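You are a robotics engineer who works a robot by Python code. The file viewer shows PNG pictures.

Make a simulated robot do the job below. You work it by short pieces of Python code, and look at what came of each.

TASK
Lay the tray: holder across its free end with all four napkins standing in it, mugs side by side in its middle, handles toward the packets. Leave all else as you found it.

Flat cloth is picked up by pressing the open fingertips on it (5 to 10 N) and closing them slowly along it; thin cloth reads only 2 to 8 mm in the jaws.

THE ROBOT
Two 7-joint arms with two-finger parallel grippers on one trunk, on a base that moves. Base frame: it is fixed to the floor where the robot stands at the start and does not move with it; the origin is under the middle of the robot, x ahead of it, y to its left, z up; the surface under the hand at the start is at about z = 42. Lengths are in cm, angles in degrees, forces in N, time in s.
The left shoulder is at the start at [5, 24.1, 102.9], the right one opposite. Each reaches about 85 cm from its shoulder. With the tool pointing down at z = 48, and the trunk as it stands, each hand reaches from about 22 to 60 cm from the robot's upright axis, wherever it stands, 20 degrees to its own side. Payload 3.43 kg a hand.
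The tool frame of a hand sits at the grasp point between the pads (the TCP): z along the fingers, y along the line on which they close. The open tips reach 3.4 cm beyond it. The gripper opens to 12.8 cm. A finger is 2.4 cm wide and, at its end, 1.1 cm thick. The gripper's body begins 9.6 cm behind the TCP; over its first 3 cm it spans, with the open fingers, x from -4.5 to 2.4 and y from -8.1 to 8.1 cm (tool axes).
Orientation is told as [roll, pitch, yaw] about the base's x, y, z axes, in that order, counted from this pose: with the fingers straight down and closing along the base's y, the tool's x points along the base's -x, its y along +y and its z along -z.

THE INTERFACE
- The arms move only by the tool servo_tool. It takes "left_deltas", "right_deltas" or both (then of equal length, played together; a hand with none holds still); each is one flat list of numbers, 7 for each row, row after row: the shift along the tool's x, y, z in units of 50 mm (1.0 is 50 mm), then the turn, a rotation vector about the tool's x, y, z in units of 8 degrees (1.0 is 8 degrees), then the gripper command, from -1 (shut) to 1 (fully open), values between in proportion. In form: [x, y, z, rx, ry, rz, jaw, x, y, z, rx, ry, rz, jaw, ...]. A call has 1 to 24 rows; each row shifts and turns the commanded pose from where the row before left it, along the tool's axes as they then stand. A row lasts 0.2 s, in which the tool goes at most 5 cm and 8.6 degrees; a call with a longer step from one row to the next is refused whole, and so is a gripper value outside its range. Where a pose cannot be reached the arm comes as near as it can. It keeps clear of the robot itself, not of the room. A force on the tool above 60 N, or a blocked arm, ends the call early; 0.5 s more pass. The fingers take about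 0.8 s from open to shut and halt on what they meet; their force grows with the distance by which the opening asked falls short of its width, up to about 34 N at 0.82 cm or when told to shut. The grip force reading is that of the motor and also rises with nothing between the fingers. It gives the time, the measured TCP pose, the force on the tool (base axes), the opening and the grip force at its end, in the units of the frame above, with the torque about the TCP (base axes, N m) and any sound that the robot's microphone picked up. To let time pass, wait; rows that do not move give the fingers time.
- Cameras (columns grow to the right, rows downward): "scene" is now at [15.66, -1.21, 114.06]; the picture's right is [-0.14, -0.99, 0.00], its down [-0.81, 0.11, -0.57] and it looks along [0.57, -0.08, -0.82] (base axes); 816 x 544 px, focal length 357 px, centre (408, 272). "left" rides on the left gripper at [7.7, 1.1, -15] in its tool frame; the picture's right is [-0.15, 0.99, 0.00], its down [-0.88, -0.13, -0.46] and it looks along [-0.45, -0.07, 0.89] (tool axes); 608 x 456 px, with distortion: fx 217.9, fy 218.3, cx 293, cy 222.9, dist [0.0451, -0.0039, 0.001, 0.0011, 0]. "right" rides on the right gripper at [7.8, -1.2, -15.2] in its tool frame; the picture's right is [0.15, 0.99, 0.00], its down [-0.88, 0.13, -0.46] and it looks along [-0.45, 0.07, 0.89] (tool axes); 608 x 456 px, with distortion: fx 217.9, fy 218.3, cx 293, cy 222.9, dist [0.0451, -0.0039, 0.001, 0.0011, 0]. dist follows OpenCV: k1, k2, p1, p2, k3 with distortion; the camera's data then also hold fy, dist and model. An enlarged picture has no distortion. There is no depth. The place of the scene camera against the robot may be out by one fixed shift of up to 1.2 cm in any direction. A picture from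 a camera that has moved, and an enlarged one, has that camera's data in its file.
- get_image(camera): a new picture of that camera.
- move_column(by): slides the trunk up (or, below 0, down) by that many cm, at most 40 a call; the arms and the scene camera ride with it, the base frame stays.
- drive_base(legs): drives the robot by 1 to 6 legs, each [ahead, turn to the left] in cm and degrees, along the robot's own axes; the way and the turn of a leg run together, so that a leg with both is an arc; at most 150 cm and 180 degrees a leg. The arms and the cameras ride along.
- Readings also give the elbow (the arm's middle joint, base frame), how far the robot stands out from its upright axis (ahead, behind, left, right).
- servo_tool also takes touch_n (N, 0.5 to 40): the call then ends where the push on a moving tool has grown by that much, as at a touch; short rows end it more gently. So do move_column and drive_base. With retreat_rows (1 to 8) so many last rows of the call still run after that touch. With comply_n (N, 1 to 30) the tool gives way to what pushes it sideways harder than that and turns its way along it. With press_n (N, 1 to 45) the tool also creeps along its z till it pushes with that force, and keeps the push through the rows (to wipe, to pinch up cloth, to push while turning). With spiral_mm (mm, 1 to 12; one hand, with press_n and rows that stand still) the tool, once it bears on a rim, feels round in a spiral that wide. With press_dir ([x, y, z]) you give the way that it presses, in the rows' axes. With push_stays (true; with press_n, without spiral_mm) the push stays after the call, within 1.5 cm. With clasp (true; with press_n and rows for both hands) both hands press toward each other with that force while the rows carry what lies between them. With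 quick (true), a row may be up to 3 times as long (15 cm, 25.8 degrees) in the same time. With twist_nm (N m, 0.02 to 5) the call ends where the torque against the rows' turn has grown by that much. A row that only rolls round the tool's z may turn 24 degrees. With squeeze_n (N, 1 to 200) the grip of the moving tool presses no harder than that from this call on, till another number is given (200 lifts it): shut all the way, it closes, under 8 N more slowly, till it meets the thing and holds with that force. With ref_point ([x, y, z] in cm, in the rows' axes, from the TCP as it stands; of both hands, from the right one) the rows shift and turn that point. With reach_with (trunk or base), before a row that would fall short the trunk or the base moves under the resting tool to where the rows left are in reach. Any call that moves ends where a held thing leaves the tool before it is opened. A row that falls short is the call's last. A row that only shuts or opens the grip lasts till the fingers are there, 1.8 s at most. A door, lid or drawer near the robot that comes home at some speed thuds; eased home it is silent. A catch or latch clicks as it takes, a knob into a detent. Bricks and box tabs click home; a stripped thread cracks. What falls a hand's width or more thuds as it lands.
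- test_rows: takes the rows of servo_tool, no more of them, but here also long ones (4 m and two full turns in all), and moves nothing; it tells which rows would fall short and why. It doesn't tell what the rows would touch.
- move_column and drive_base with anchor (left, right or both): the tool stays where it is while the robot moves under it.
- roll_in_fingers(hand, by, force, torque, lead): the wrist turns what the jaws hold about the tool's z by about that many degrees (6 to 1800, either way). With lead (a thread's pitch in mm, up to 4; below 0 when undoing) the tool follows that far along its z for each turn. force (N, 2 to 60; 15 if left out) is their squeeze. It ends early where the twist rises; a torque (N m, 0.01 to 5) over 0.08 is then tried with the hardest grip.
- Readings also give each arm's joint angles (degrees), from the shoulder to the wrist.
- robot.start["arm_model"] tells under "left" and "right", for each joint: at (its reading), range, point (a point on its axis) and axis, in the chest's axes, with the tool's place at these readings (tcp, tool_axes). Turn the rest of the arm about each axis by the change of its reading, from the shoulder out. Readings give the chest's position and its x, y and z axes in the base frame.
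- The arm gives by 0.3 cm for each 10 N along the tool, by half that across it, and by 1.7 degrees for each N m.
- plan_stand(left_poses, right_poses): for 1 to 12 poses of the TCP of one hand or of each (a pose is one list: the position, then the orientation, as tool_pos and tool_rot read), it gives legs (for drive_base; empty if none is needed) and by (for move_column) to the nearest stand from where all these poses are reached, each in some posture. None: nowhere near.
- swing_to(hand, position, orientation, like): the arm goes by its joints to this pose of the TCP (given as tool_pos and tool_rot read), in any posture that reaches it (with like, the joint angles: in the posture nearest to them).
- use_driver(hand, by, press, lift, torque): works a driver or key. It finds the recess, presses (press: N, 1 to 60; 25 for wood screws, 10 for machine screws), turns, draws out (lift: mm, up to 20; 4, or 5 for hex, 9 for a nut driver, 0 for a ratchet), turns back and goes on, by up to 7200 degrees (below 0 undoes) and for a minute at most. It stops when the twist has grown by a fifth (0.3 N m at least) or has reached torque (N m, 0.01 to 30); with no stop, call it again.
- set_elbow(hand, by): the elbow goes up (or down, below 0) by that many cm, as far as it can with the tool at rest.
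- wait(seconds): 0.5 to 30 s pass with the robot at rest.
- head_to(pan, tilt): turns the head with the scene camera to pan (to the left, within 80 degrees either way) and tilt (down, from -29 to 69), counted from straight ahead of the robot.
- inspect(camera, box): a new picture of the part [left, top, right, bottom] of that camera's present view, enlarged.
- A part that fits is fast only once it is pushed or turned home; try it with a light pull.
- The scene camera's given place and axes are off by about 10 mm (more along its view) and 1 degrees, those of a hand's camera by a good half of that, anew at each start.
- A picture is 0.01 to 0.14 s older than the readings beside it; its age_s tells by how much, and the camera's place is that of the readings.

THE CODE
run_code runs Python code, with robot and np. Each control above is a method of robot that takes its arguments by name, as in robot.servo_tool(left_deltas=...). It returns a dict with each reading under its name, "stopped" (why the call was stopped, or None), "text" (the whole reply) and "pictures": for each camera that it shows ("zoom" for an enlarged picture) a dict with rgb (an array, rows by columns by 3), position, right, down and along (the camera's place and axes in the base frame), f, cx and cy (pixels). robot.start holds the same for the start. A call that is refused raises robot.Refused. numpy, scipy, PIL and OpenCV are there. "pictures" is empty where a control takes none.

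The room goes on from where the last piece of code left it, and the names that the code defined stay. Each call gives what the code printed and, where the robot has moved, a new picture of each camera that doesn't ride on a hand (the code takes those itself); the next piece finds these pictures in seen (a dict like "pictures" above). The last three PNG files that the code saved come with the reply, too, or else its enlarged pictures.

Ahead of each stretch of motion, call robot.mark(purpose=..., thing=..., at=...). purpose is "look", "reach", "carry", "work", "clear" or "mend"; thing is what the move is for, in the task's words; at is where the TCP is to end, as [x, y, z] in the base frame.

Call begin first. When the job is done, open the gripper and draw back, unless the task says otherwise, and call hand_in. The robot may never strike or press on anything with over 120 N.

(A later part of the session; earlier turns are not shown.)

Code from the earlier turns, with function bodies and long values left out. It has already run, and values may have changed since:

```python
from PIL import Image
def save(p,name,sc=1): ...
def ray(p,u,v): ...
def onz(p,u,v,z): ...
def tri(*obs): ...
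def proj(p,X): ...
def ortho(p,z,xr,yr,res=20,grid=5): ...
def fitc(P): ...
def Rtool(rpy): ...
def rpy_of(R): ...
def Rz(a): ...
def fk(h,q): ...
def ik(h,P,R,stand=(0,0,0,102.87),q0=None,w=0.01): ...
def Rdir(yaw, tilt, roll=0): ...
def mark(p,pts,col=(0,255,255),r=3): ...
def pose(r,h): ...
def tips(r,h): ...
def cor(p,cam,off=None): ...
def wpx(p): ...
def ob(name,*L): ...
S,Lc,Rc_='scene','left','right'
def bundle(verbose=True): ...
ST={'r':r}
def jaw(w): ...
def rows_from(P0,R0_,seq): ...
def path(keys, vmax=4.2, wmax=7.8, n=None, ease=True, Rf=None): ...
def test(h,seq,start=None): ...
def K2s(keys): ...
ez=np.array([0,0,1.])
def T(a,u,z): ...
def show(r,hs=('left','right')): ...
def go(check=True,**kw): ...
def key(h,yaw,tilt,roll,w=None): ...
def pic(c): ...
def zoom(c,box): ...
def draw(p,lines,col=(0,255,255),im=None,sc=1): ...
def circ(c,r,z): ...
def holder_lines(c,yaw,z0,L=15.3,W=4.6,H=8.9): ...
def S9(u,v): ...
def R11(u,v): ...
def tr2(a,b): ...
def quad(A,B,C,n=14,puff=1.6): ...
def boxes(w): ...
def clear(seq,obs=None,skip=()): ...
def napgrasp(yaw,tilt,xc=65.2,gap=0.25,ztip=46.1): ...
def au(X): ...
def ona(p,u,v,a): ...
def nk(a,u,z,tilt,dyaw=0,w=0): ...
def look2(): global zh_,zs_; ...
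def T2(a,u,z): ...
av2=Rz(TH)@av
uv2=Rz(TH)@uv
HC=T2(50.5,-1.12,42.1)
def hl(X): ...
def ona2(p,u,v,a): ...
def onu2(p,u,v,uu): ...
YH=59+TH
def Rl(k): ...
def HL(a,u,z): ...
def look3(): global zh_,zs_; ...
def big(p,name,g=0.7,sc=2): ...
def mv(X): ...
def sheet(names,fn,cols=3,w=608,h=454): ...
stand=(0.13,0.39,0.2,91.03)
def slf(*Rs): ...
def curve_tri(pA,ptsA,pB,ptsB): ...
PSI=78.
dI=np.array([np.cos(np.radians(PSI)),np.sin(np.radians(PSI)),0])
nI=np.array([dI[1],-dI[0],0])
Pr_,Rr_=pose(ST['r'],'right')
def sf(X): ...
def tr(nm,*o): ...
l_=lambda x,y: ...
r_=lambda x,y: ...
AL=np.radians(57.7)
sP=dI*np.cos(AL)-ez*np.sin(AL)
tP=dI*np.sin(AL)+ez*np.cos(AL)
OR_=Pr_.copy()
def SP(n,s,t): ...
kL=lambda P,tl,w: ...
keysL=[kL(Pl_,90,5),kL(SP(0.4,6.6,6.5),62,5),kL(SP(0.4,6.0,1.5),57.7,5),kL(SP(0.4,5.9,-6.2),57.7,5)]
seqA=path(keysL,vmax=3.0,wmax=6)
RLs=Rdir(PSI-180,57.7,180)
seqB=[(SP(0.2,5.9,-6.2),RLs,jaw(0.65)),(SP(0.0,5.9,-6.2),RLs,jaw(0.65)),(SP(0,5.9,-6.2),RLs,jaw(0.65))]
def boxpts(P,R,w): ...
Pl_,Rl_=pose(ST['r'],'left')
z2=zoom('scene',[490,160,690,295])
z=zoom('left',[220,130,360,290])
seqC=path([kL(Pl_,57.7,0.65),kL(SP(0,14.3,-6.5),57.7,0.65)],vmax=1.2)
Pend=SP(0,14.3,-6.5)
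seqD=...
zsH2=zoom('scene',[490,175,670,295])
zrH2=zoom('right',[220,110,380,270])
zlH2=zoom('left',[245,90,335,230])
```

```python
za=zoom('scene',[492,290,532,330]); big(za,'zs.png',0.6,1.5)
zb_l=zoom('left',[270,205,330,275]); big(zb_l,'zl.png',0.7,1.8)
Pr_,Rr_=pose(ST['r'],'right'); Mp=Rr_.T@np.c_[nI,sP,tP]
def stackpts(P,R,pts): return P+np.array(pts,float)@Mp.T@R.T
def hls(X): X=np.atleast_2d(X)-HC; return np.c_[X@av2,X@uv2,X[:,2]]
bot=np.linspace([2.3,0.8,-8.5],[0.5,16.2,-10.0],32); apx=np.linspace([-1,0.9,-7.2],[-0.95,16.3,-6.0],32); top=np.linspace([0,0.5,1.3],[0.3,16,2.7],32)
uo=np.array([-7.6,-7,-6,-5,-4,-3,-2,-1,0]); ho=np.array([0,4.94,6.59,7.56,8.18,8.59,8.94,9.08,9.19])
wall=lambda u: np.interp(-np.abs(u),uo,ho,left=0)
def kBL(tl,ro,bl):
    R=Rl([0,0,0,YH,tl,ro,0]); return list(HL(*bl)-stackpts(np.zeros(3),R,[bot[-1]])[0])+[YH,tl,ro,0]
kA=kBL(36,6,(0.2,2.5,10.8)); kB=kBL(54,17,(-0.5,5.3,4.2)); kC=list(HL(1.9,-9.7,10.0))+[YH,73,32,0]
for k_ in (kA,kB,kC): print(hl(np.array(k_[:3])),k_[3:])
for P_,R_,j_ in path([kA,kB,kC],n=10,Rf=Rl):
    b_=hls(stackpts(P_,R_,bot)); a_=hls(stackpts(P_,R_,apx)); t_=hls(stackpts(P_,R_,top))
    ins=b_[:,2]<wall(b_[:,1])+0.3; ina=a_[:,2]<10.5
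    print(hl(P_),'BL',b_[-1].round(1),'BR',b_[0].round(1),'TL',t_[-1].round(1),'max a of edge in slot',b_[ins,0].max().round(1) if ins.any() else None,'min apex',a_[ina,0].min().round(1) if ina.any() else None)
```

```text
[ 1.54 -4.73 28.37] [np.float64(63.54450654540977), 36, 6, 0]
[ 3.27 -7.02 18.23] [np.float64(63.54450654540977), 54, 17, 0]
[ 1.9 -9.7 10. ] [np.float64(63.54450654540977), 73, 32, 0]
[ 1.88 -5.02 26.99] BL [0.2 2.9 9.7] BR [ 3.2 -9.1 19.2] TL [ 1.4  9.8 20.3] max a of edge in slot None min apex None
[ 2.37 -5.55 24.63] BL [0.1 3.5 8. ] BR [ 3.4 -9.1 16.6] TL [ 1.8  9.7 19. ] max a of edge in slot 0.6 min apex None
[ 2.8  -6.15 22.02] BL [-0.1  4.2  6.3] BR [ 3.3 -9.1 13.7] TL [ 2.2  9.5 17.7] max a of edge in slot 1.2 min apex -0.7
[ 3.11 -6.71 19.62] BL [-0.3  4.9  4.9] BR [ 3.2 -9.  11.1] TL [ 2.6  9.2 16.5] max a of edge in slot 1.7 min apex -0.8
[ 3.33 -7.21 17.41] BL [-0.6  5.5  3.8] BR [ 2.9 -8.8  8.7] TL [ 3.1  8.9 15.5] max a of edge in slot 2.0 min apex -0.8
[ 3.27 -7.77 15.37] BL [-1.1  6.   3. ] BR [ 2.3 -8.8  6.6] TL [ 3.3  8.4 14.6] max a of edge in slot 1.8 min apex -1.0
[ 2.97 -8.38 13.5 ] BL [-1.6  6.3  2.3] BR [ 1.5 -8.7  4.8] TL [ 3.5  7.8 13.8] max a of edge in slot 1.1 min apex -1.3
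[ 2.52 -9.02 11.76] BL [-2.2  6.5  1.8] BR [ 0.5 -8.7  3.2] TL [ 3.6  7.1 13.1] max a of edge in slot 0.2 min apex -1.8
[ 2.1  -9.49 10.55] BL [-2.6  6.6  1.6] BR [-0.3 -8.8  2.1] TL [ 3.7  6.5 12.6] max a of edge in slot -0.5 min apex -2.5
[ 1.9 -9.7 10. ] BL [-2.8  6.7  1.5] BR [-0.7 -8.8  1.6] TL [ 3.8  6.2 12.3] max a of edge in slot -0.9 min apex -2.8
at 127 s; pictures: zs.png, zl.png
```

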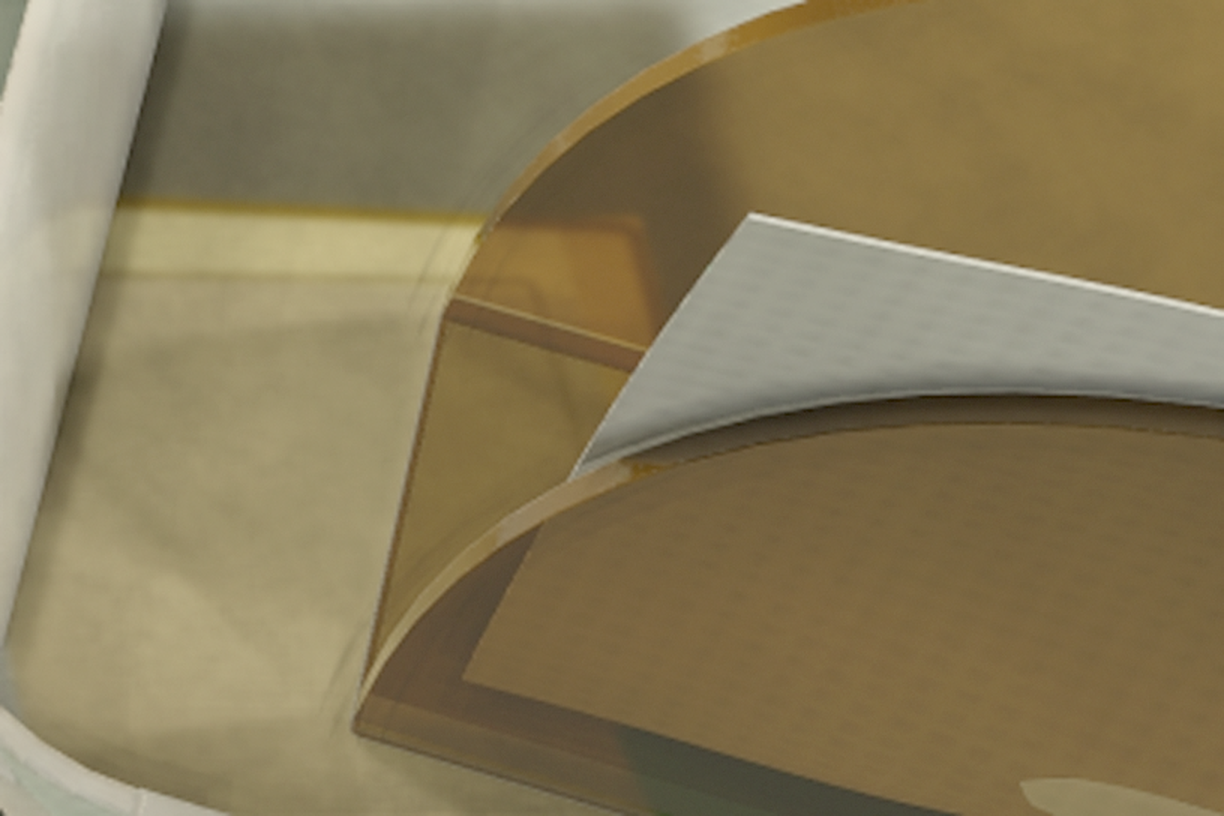

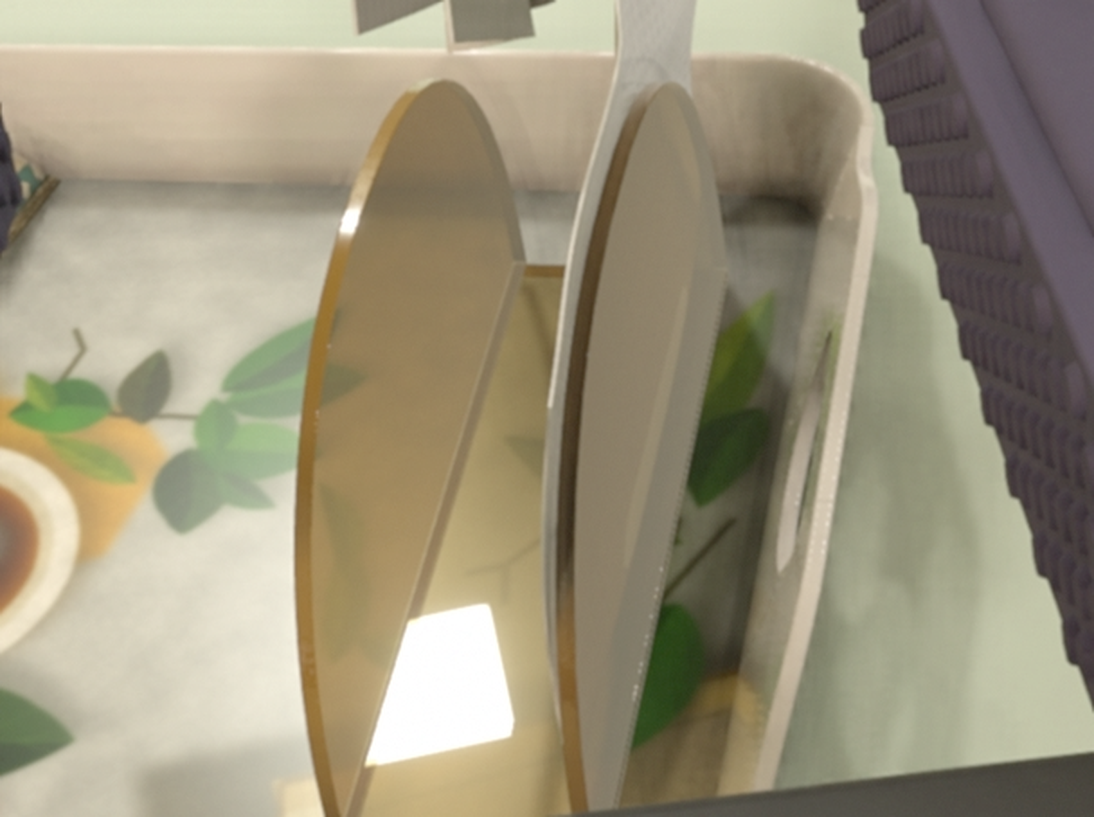

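```python
cz_=cor(za,S); print('n1 BL',hl(onz(cz_,465/1.5,680/1.5,42.45)),'n1 TL',hl(onz(cz_,750/1.5,213/1.5,52.6)))
kA=kBL(36,5,(-0.1,2.8,9.3))
Pr_,Rr_=pose(ST['r'],'right'); Pl_,Rl_=pose(ST['r'],'left')
print(hls(stackpts(Pr_,Rr_,bot))[-1])
k0=list(Pr_)+[78.2,14.3,0,0]; km=kBL(24,2,(0.0,2.2,12.8)); km[3]=YH+4
NI=9
seqR=path([k0,km,kA],n=NI,Rf=Rl)
seqL=path([kL(Pl_,77.9,7),list(HL(0.5,21.5,16.5))+[YH-180,72,180,9]],n=NI)
print(clear(seqR),clear(seqL))
for P_,R_,j_ in seqR: print(hls(stackpts(P_,R_,bot))[-1].round(1),hls(stackpts(P_,R_,top))[-1].round(1))
robot.mark(purpose='mend',thing='napkins',at=[float(x) for x in seqR[-1][0]])
r=go(left=seqL,right=seqR)
zsA=zoom('scene',[480,215,690,355]); big(zsA,'zs.png',0.8,1.5)
zlA=zoom('left',[240,90,340,250]); big(zlA,'zl.png',0.9,2)
zrA=zoom('right',[220,110,380,270]); big(zrA,'zr.png',0.7,1.6)
```

```text
n1 BL [-1.42  6.69  0.35] n1 TL [-2.6   6.55 10.5 ]
[-0.83553689  1.51984764 14.54323481]
{'packets': (24.25, 'tip+1', 8), 'rim': (18.9, 'tip-1', 8), 'table': (23.45, 'tip+1', 8), 'stool': (33.59, 'tip-1', 8), 'holder': (14.5, 'tip+1', 8), 'mugs': (44.17, 'tip+1', 0)} {'packets': (18.82, 'tip-1', 8), 'rim': (12.92, 'tip+1', 8), 'table': (14.41, 'tip-1', 8), 'stool': (11.69, 'body', 8), 'holder': (15.1, 'tip+1', 8), 'mugs': (5.14, 'wrist', 8)}
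[-0.8  1.6 14.4] [-3.3 11.8 21.6]
[-0.7  1.7 14.1] [-2.6 11.8 21.6]
[-0.5  1.9 13.7] [-1.9 11.7 21.6]
[-0.4  2.1 13.2] [-1.2 11.6 21.6]
[-0.2  2.3 12.5] [-0.5 11.4 21.4]
[-0.   2.5 11.7] [ 0.  11.1 21. ]
[-0.   2.7 10.6] [ 0.4 10.7 20.5]
[-0.1  2.8  9.7] [ 0.6 10.3 19.9]
[-0.1  2.8  9.3] [ 0.6 10.1 19.7]
NOT RUN: left hand would fall short: row 8, 9 (row 8: the arm is stretched; short by 0.9 cm and 1.0 degrees; the last pose is in reach with the trunk moved by -5.0 cm; with reach_with the robot looks for a place from which the rows are in reach)
at 127 s; pictures: scene, zs.png, zl.png, zr.png
```

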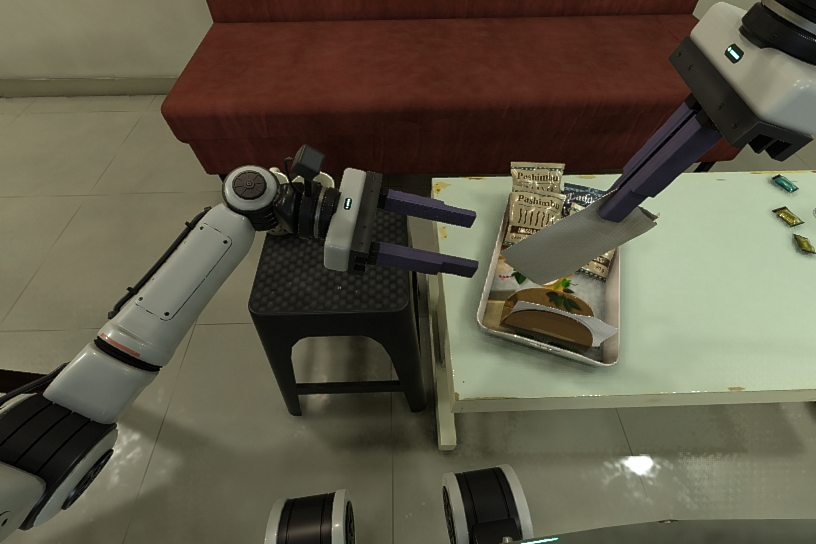

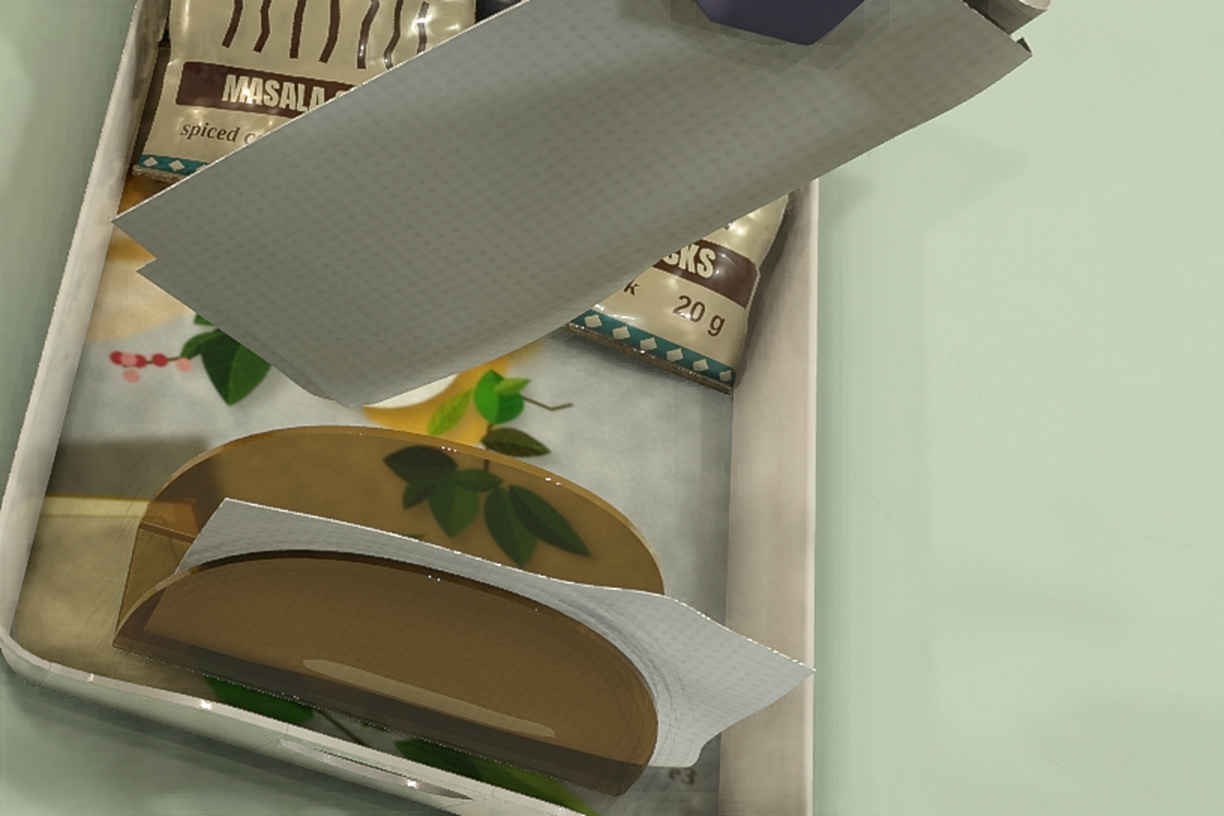

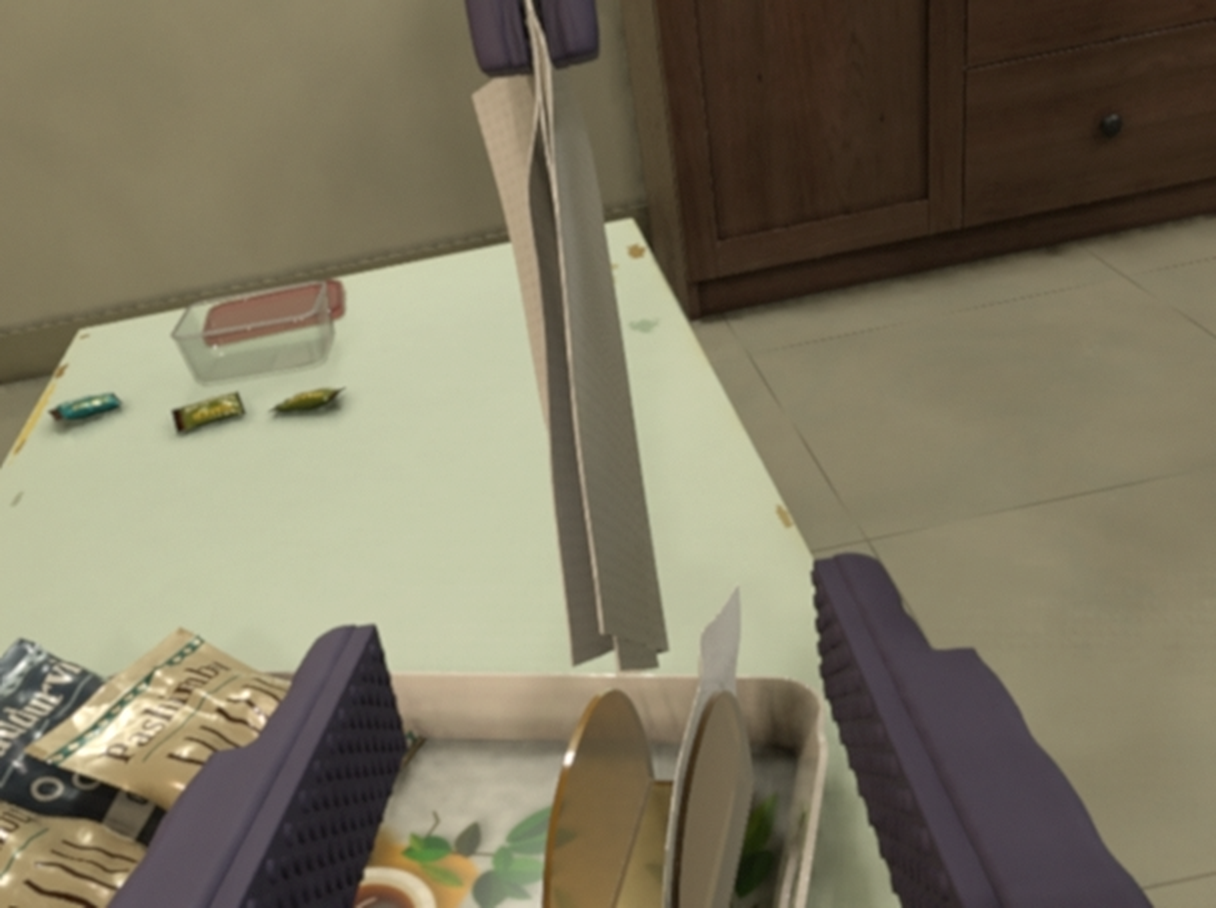

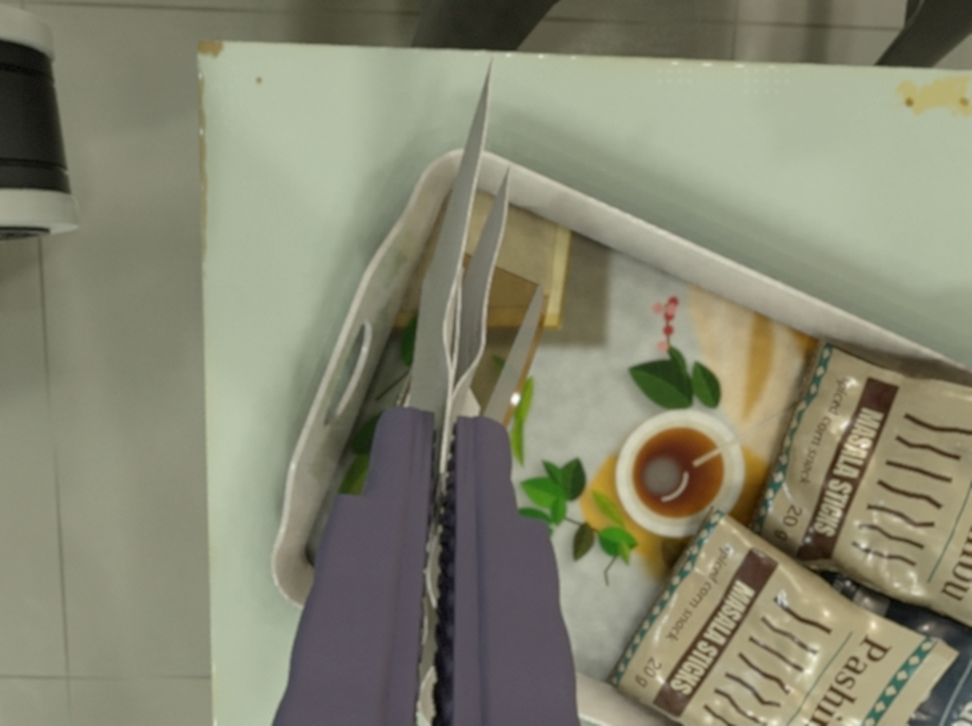

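```python
seqL=path([kL(Pl_,77.9,7),list(HL(2.2,19.8,17.5))+[-108,70,180,12.8]],n=NI)
print(clear(seqL), ik('left',seqL[-1][0],seqL[-1][1],stand,np.array(ST['r']['left_joint angles'])), 'cam',hl(seqL[-1][0]+seqL[-1][1]@np.array([7.7,1.1,-15])))
robot.mark(purpose='mend',thing='napkins',at=[float(x) for x in seqR[-1][0]])
r=go(left=seqL,right=seqR)
if r is not None:
    zsA=zoom('scene',[480,215,690,355]); big(zsA,'zs.png',0.8,1.5)
    pl=pic('left'); print(proj(pl,[HL(0,10,20),HL(0,7,0),HL(0,-5,27)]))
    zlA=zoom('left',[240,90,380,290]); big(zlA,'zl.png',0.9,2)
    zrA=zoom('right',[220,110,380,270]); big(zrA,'zr.png',0.7,1.6)
```

```text
{'packets': (17.28, 'tip-1', 8), 'rim': (12.54, 'tip+1', 8), 'table': (15.31, 'tip+1', 8), 'stool': (13.05, 'body', 8), 'holder': (13.51, 'tip+1', 8), 'mugs': (7.43, 'wrist', 8)} (array([ 58.,  -8., -42.,  23., 103., -81.,  80.]), 0.01, array([32., 19., 76.])) cam [-0.57 30.98 29.87]
t 128.8 stopped None chest [-0.02, -0.09, 90.98] base [0.13, 0.39, 0.2]
left [51.85, -12.28, 59.53] [-0.2, 70.2, 71.8] F [0.5, 0.4, 0.0] T [0.03, 0.03, -0.01] open 12.58 grip 0.1 q [57.1, -6.8, -41.7, 24.3, 103.1, -81.2, 79.8]
right [39.82, -33.71, 68.88] [-5.9, 35.5, -120.2] F [-0.1, 0.8, -0.5] T [0.01, -0.04, 0.03] open 0.31 grip 20.3 q [71.7, 91.1, -77.5, 111.1, -61.5, 62.8, -50.4]
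["left joints allow a turn about the tool's z of: [250.0, -90.0]", "right joints allow a turn about the tool's z of: [220.0, -120.0]"]
[[321.70662937 128.63967674]
 [326.96442535 235.22172084]
 [321.4693911    8.02155956]]
at 130 s; pictures: scene, zs.png, zl.png, zr.png
```

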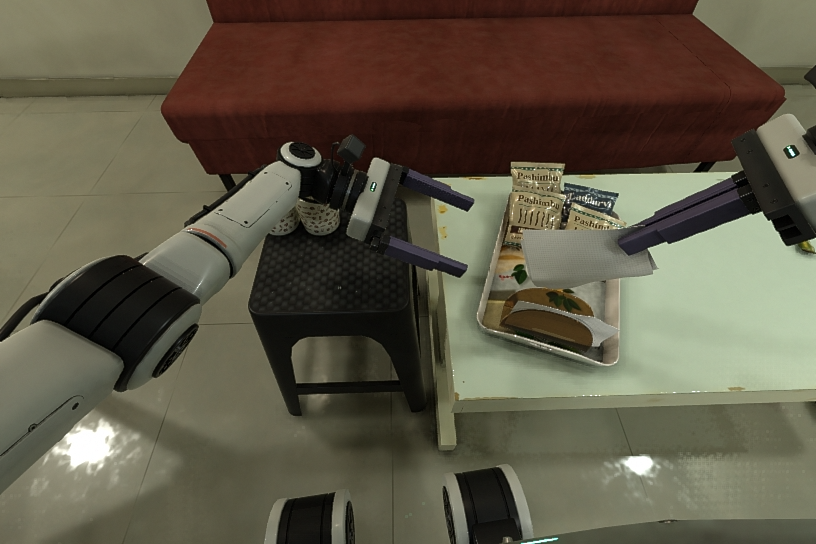

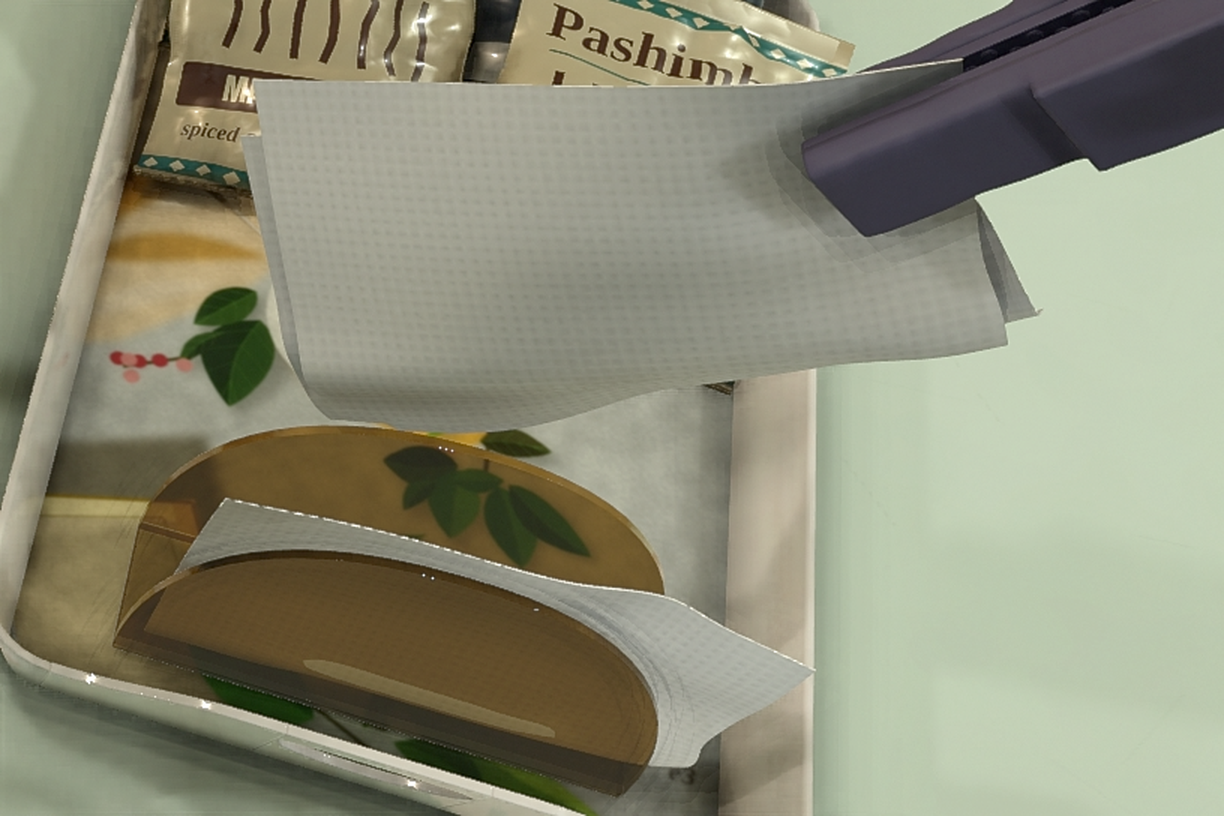

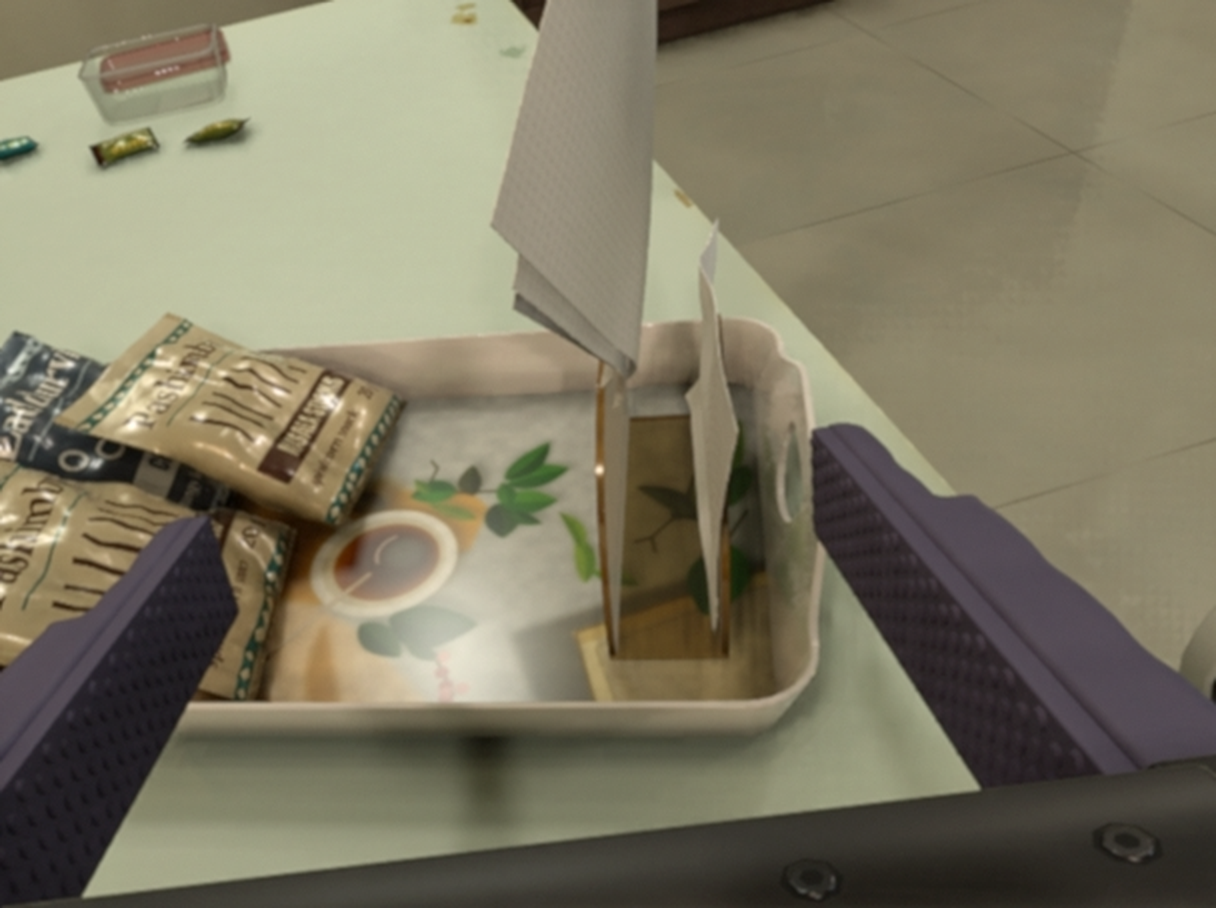

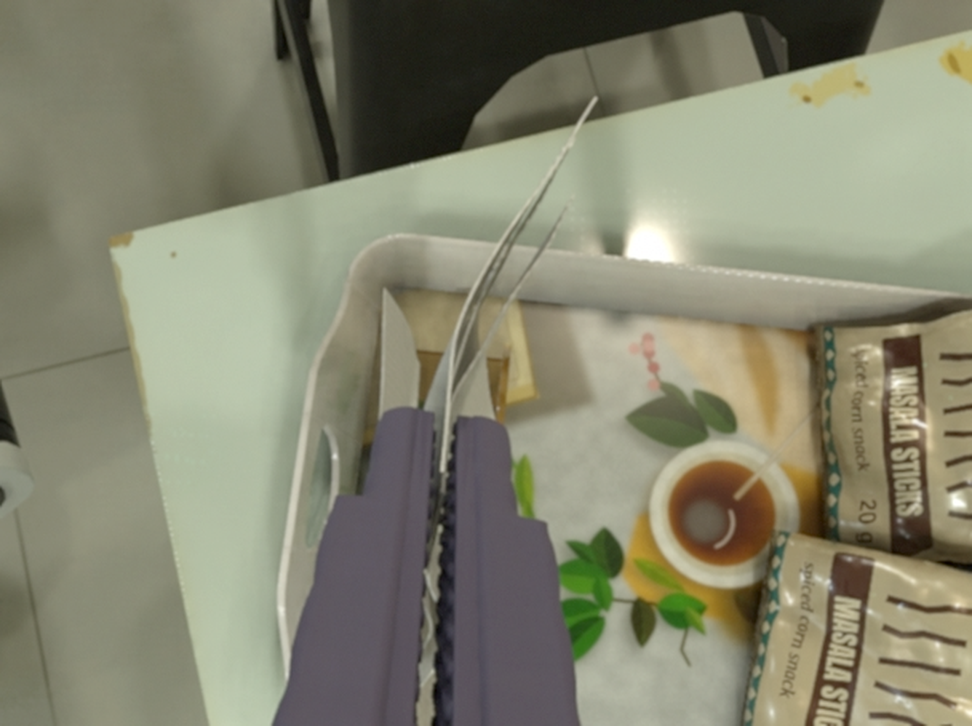

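```python
zlA=zoom('left',[280,125,340,180]); big(zlA,'zl.png',0.8,2)
zsA=zoom('scene',[480,215,690,355]); zrA=zoom('right',[220,110,380,270])
c_s=cor(zsA,S); c_l=cor(zlA,Lc); c_r=cor(zrA,Rc_)
print(hl(np.array(ST['r']['right_tool_pos'])))
print(tri((c_s,256/1.5,81/1.5),(c_r,597/1.6,97/1.6)), hl(tri((c_s,256/1.5,81/1.5),(c_r,597/1.6,97/1.6))[0]))
im=draw(c_l,[[HL(a_,u_,wall(u_)) for u_ in np.linspace(-7.6,7.6,60)] for a_ in (2.0,2.3,-2.0)],sc=2)
Image.fromarray(im).save('zl2.png')
```

```text
[ 0.95 -4.51 26.78]
(array([ 48.13, -22.71,  61.81]), [0.09, 0.09]) [ 3.49  9.04 19.71]
at 133 s; pictures: zl.png, zl2.png
```

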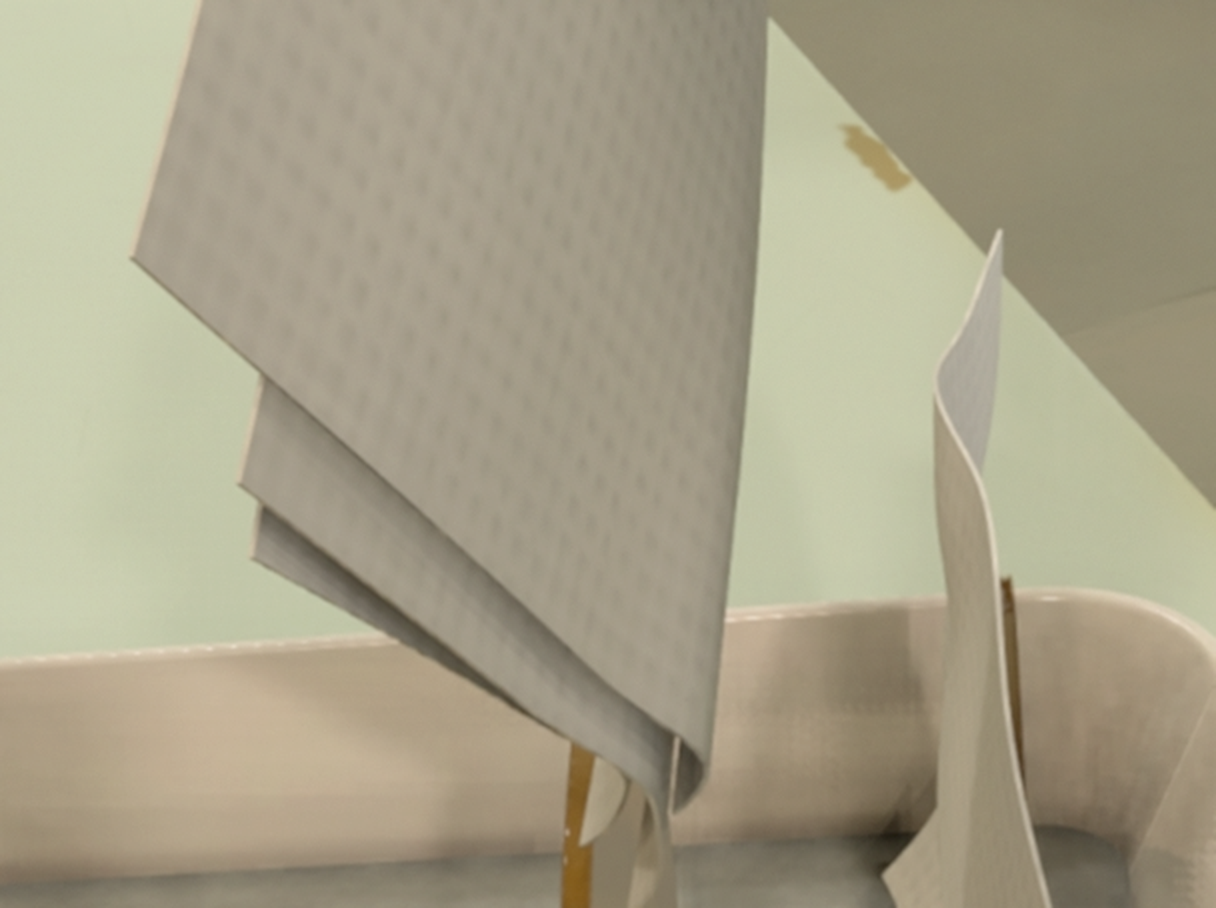

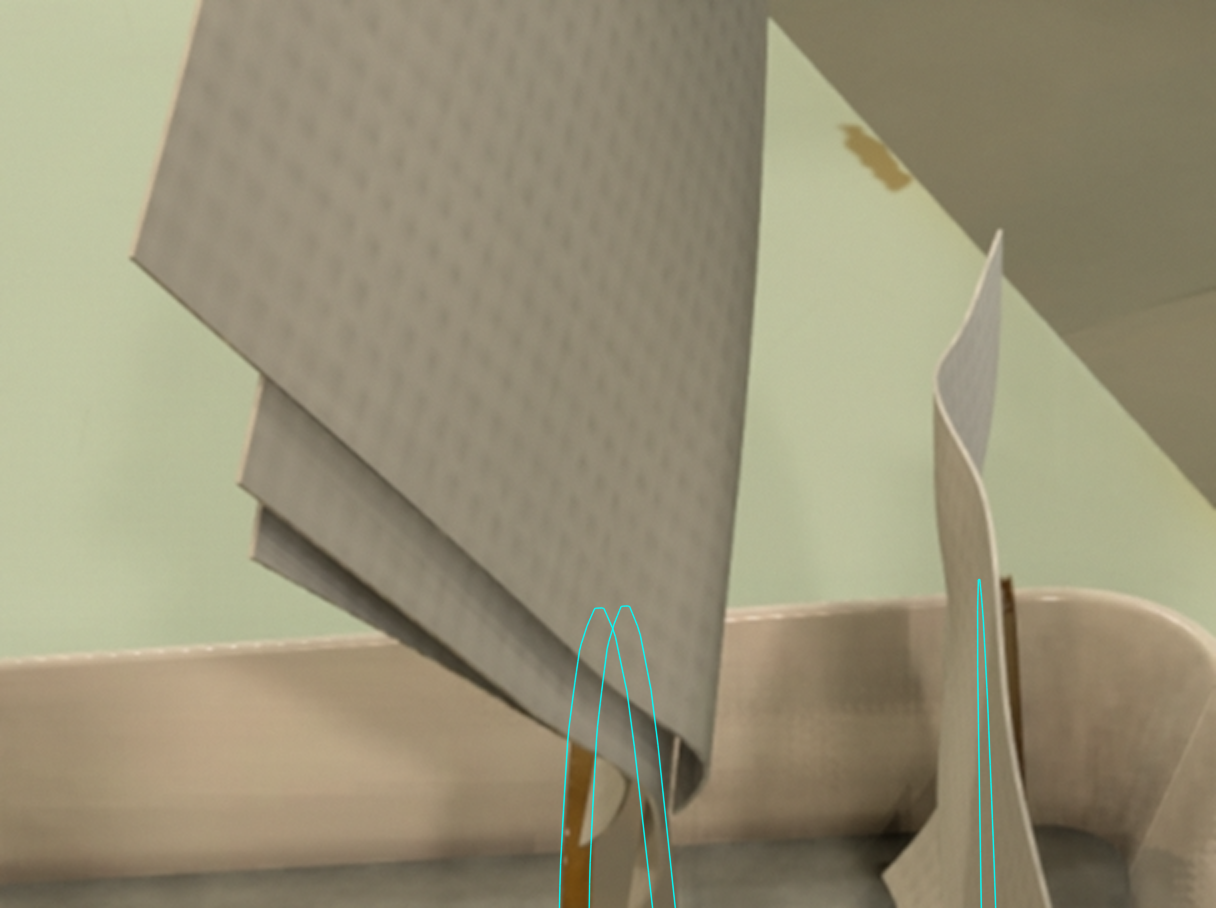

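```python
for nm,b in {'n4 BL':(582,846),'n3 BL':(645,803),'n2 BL':(677,815),'n2 apex':(709,765),'sil':(768,20),'n2TL':(133,258),'n3TL':(241,486),'n4TL':(254,558)}.items():
    print(nm,[hl(onu2(c_l,b[0]/2,b[1]/2,uu)) for uu in ((1.5,2.5,3.5) if 'BL' in nm or 'apex' in nm else (-8,-5,0) if nm=='sil' else (7,8,9))])
for nm,(a,b) in {'n2 TL':((256,81),(133,258)),'n3 TL':((241,138),(241,486)),'n2 apex':((322,415),(707,760))}.items():
    X,e=tri((c_s,a[0]/1.5,a[1]/1.5),(c_l,b[0]/2,b[1]/2)); print(nm,hl(X),e)
X,e=tri((c_r,573/1.6,198/1.6),(c_l,254/2,558/2)); print('n4TL',hl(X),e)
z=zoom('left',[300,5,345,120]); big(z,'zl.png',0.8,2)
```

```text
n4 BL [array([2.11, 1.5 , 8.84]), array([2.  , 2.5 , 9.55]), array([ 1.88,  3.5 , 10.26])]
n3 BL [array([1.43, 1.5 , 9.31]), array([ 1.34,  2.5 , 10.  ]), array([ 1.25,  3.5 , 10.7 ])]
n2 BL [array([1.12, 1.5 , 9.14]), array([1.04, 2.5 , 9.84]), array([ 0.96,  3.5 , 10.54])]
n2 apex [array([0.76, 1.5 , 9.71]), array([ 0.69,  2.5 , 10.39]), array([ 0.62,  3.5 , 11.07])]
sil [array([ 0.14, -8.  , 12.89]), array([ 0.02, -5.  , 14.21]), array([-0.18,  0.  , 16.41])]
n2TL [array([ 4.31,  7.  , 18.21]), array([ 4.08,  8.  , 18.7 ]), array([ 3.86,  9.  , 19.19])]
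n3TL [array([ 3.81,  7.  , 16.29]), array([ 3.6 ,  8.  , 16.85]), array([ 3.39,  9.  , 17.42])]
n4TL [array([ 3.81,  7.  , 15.65]), array([ 3.6 ,  8.  , 16.24]), array([ 3.39,  9.  , 16.84])]
n2 TL [ 3.89  9.07 19.29] [0.08, 0.08]
n3 TL [ 3.49  8.95 17.5 ] [0.13, 0.13]
n2 apex [ 0.38  4.54 11.62] [0.25, 0.25]
n4TL [ 3.46  7.83 16.14] [0.17, 0.17]
at 134 s; pictures: zl.png
```

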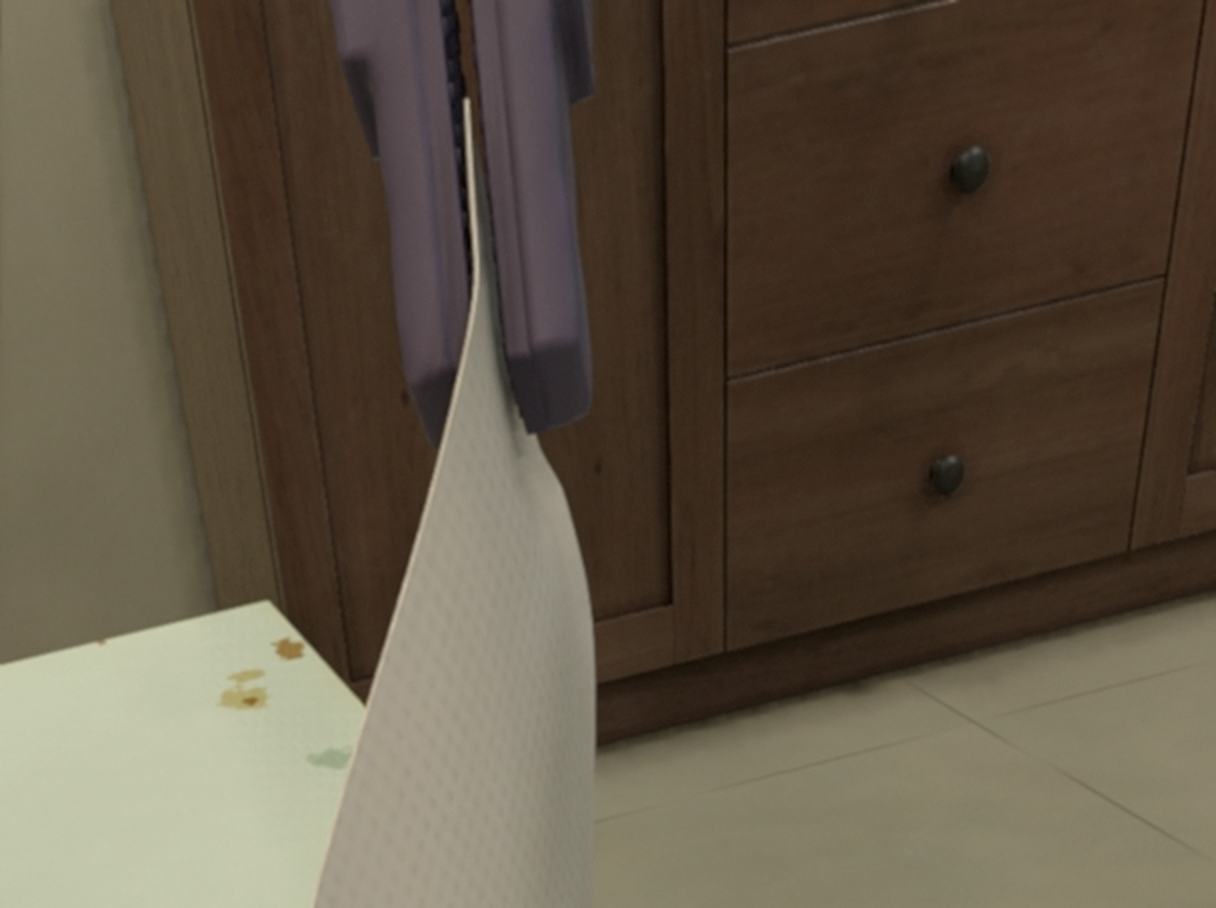

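```python
Pr_,Rr_=pose(ST['r'],'right')
def kset(k,a):
    q=hl(np.array(k[:3])); return list(HL(a,q[1],q[2]))+list(k[3:])
k0=list(Pr_)+[YH,36,5,0]
k1=list(Pr_-av2*1.45+ez*0.1)+[YH,36,5,0]
k2=kset(kBL(38,6,(0,3.6,6.8)),-0.5)
k3=kset(kBL(47,11,(0,5.2,3.6)),0.1)
seqR=path([k0,k1],n=3,Rf=Rl)+path([k1,k2,k3],n=8,Rf=Rl)
print([hl(np.array(k[:3])) for k in (k1,k2,k3)],clear(seqR))
robot.mark(purpose='mend',thing='napkins',at=[float(x) for x in seqR[-1][0]])
r=go(right=seqR)
if r is not None:
    print(hl(np.array(r['right_tool_pos'])))
    zsA=zoom('scene',[480,235,690,375]); big(zsA,'zs.png',0.8,1.5)
    zlA=zoom('left',[270,100,370,245]); big(zlA,'zl.png',0.8,2)
    zrA=zoom('right',[220,110,380,270]); big(zrA,'zr.png',0.7,1.6)
```

```text
[array([-0.5 , -4.51, 26.88]), array([-0.5 , -4.24, 24.11]), array([ 0.1 , -5.25, 19.31])] {'packets': (19.75, 'tip+1', 10), 'rim': (11.69, 'tip-1', 10), 'table': (16.06, 'tip+1', 10), 'stool': (29.9, 'tip-1', 10), 'holder': (7.37, 'tip+1', 10), 'mugs': (45.55, 'tip+1', 6)}
t 136.8 stopped None chest [-0.02, -0.09, 90.98] base [0.13, 0.39, 0.2]
right [38.83, -33.73, 61.31] [-16.2, 46.0, -127.9] F [-0.5, 0.9, 0.1] T [0.0, -0.01, 0.02] open 0.31 grip 21.1 q [61.2, 89.2, -86.7, 101.5, -40.5, 52.1, -76.1]
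["right joints allow a turn about the tool's z of: [240.0, -90.0]"]
[ 0.07 -4.97 19.21]
at 137 s; pictures: scene, zs.png, zl.png, zr.png
```

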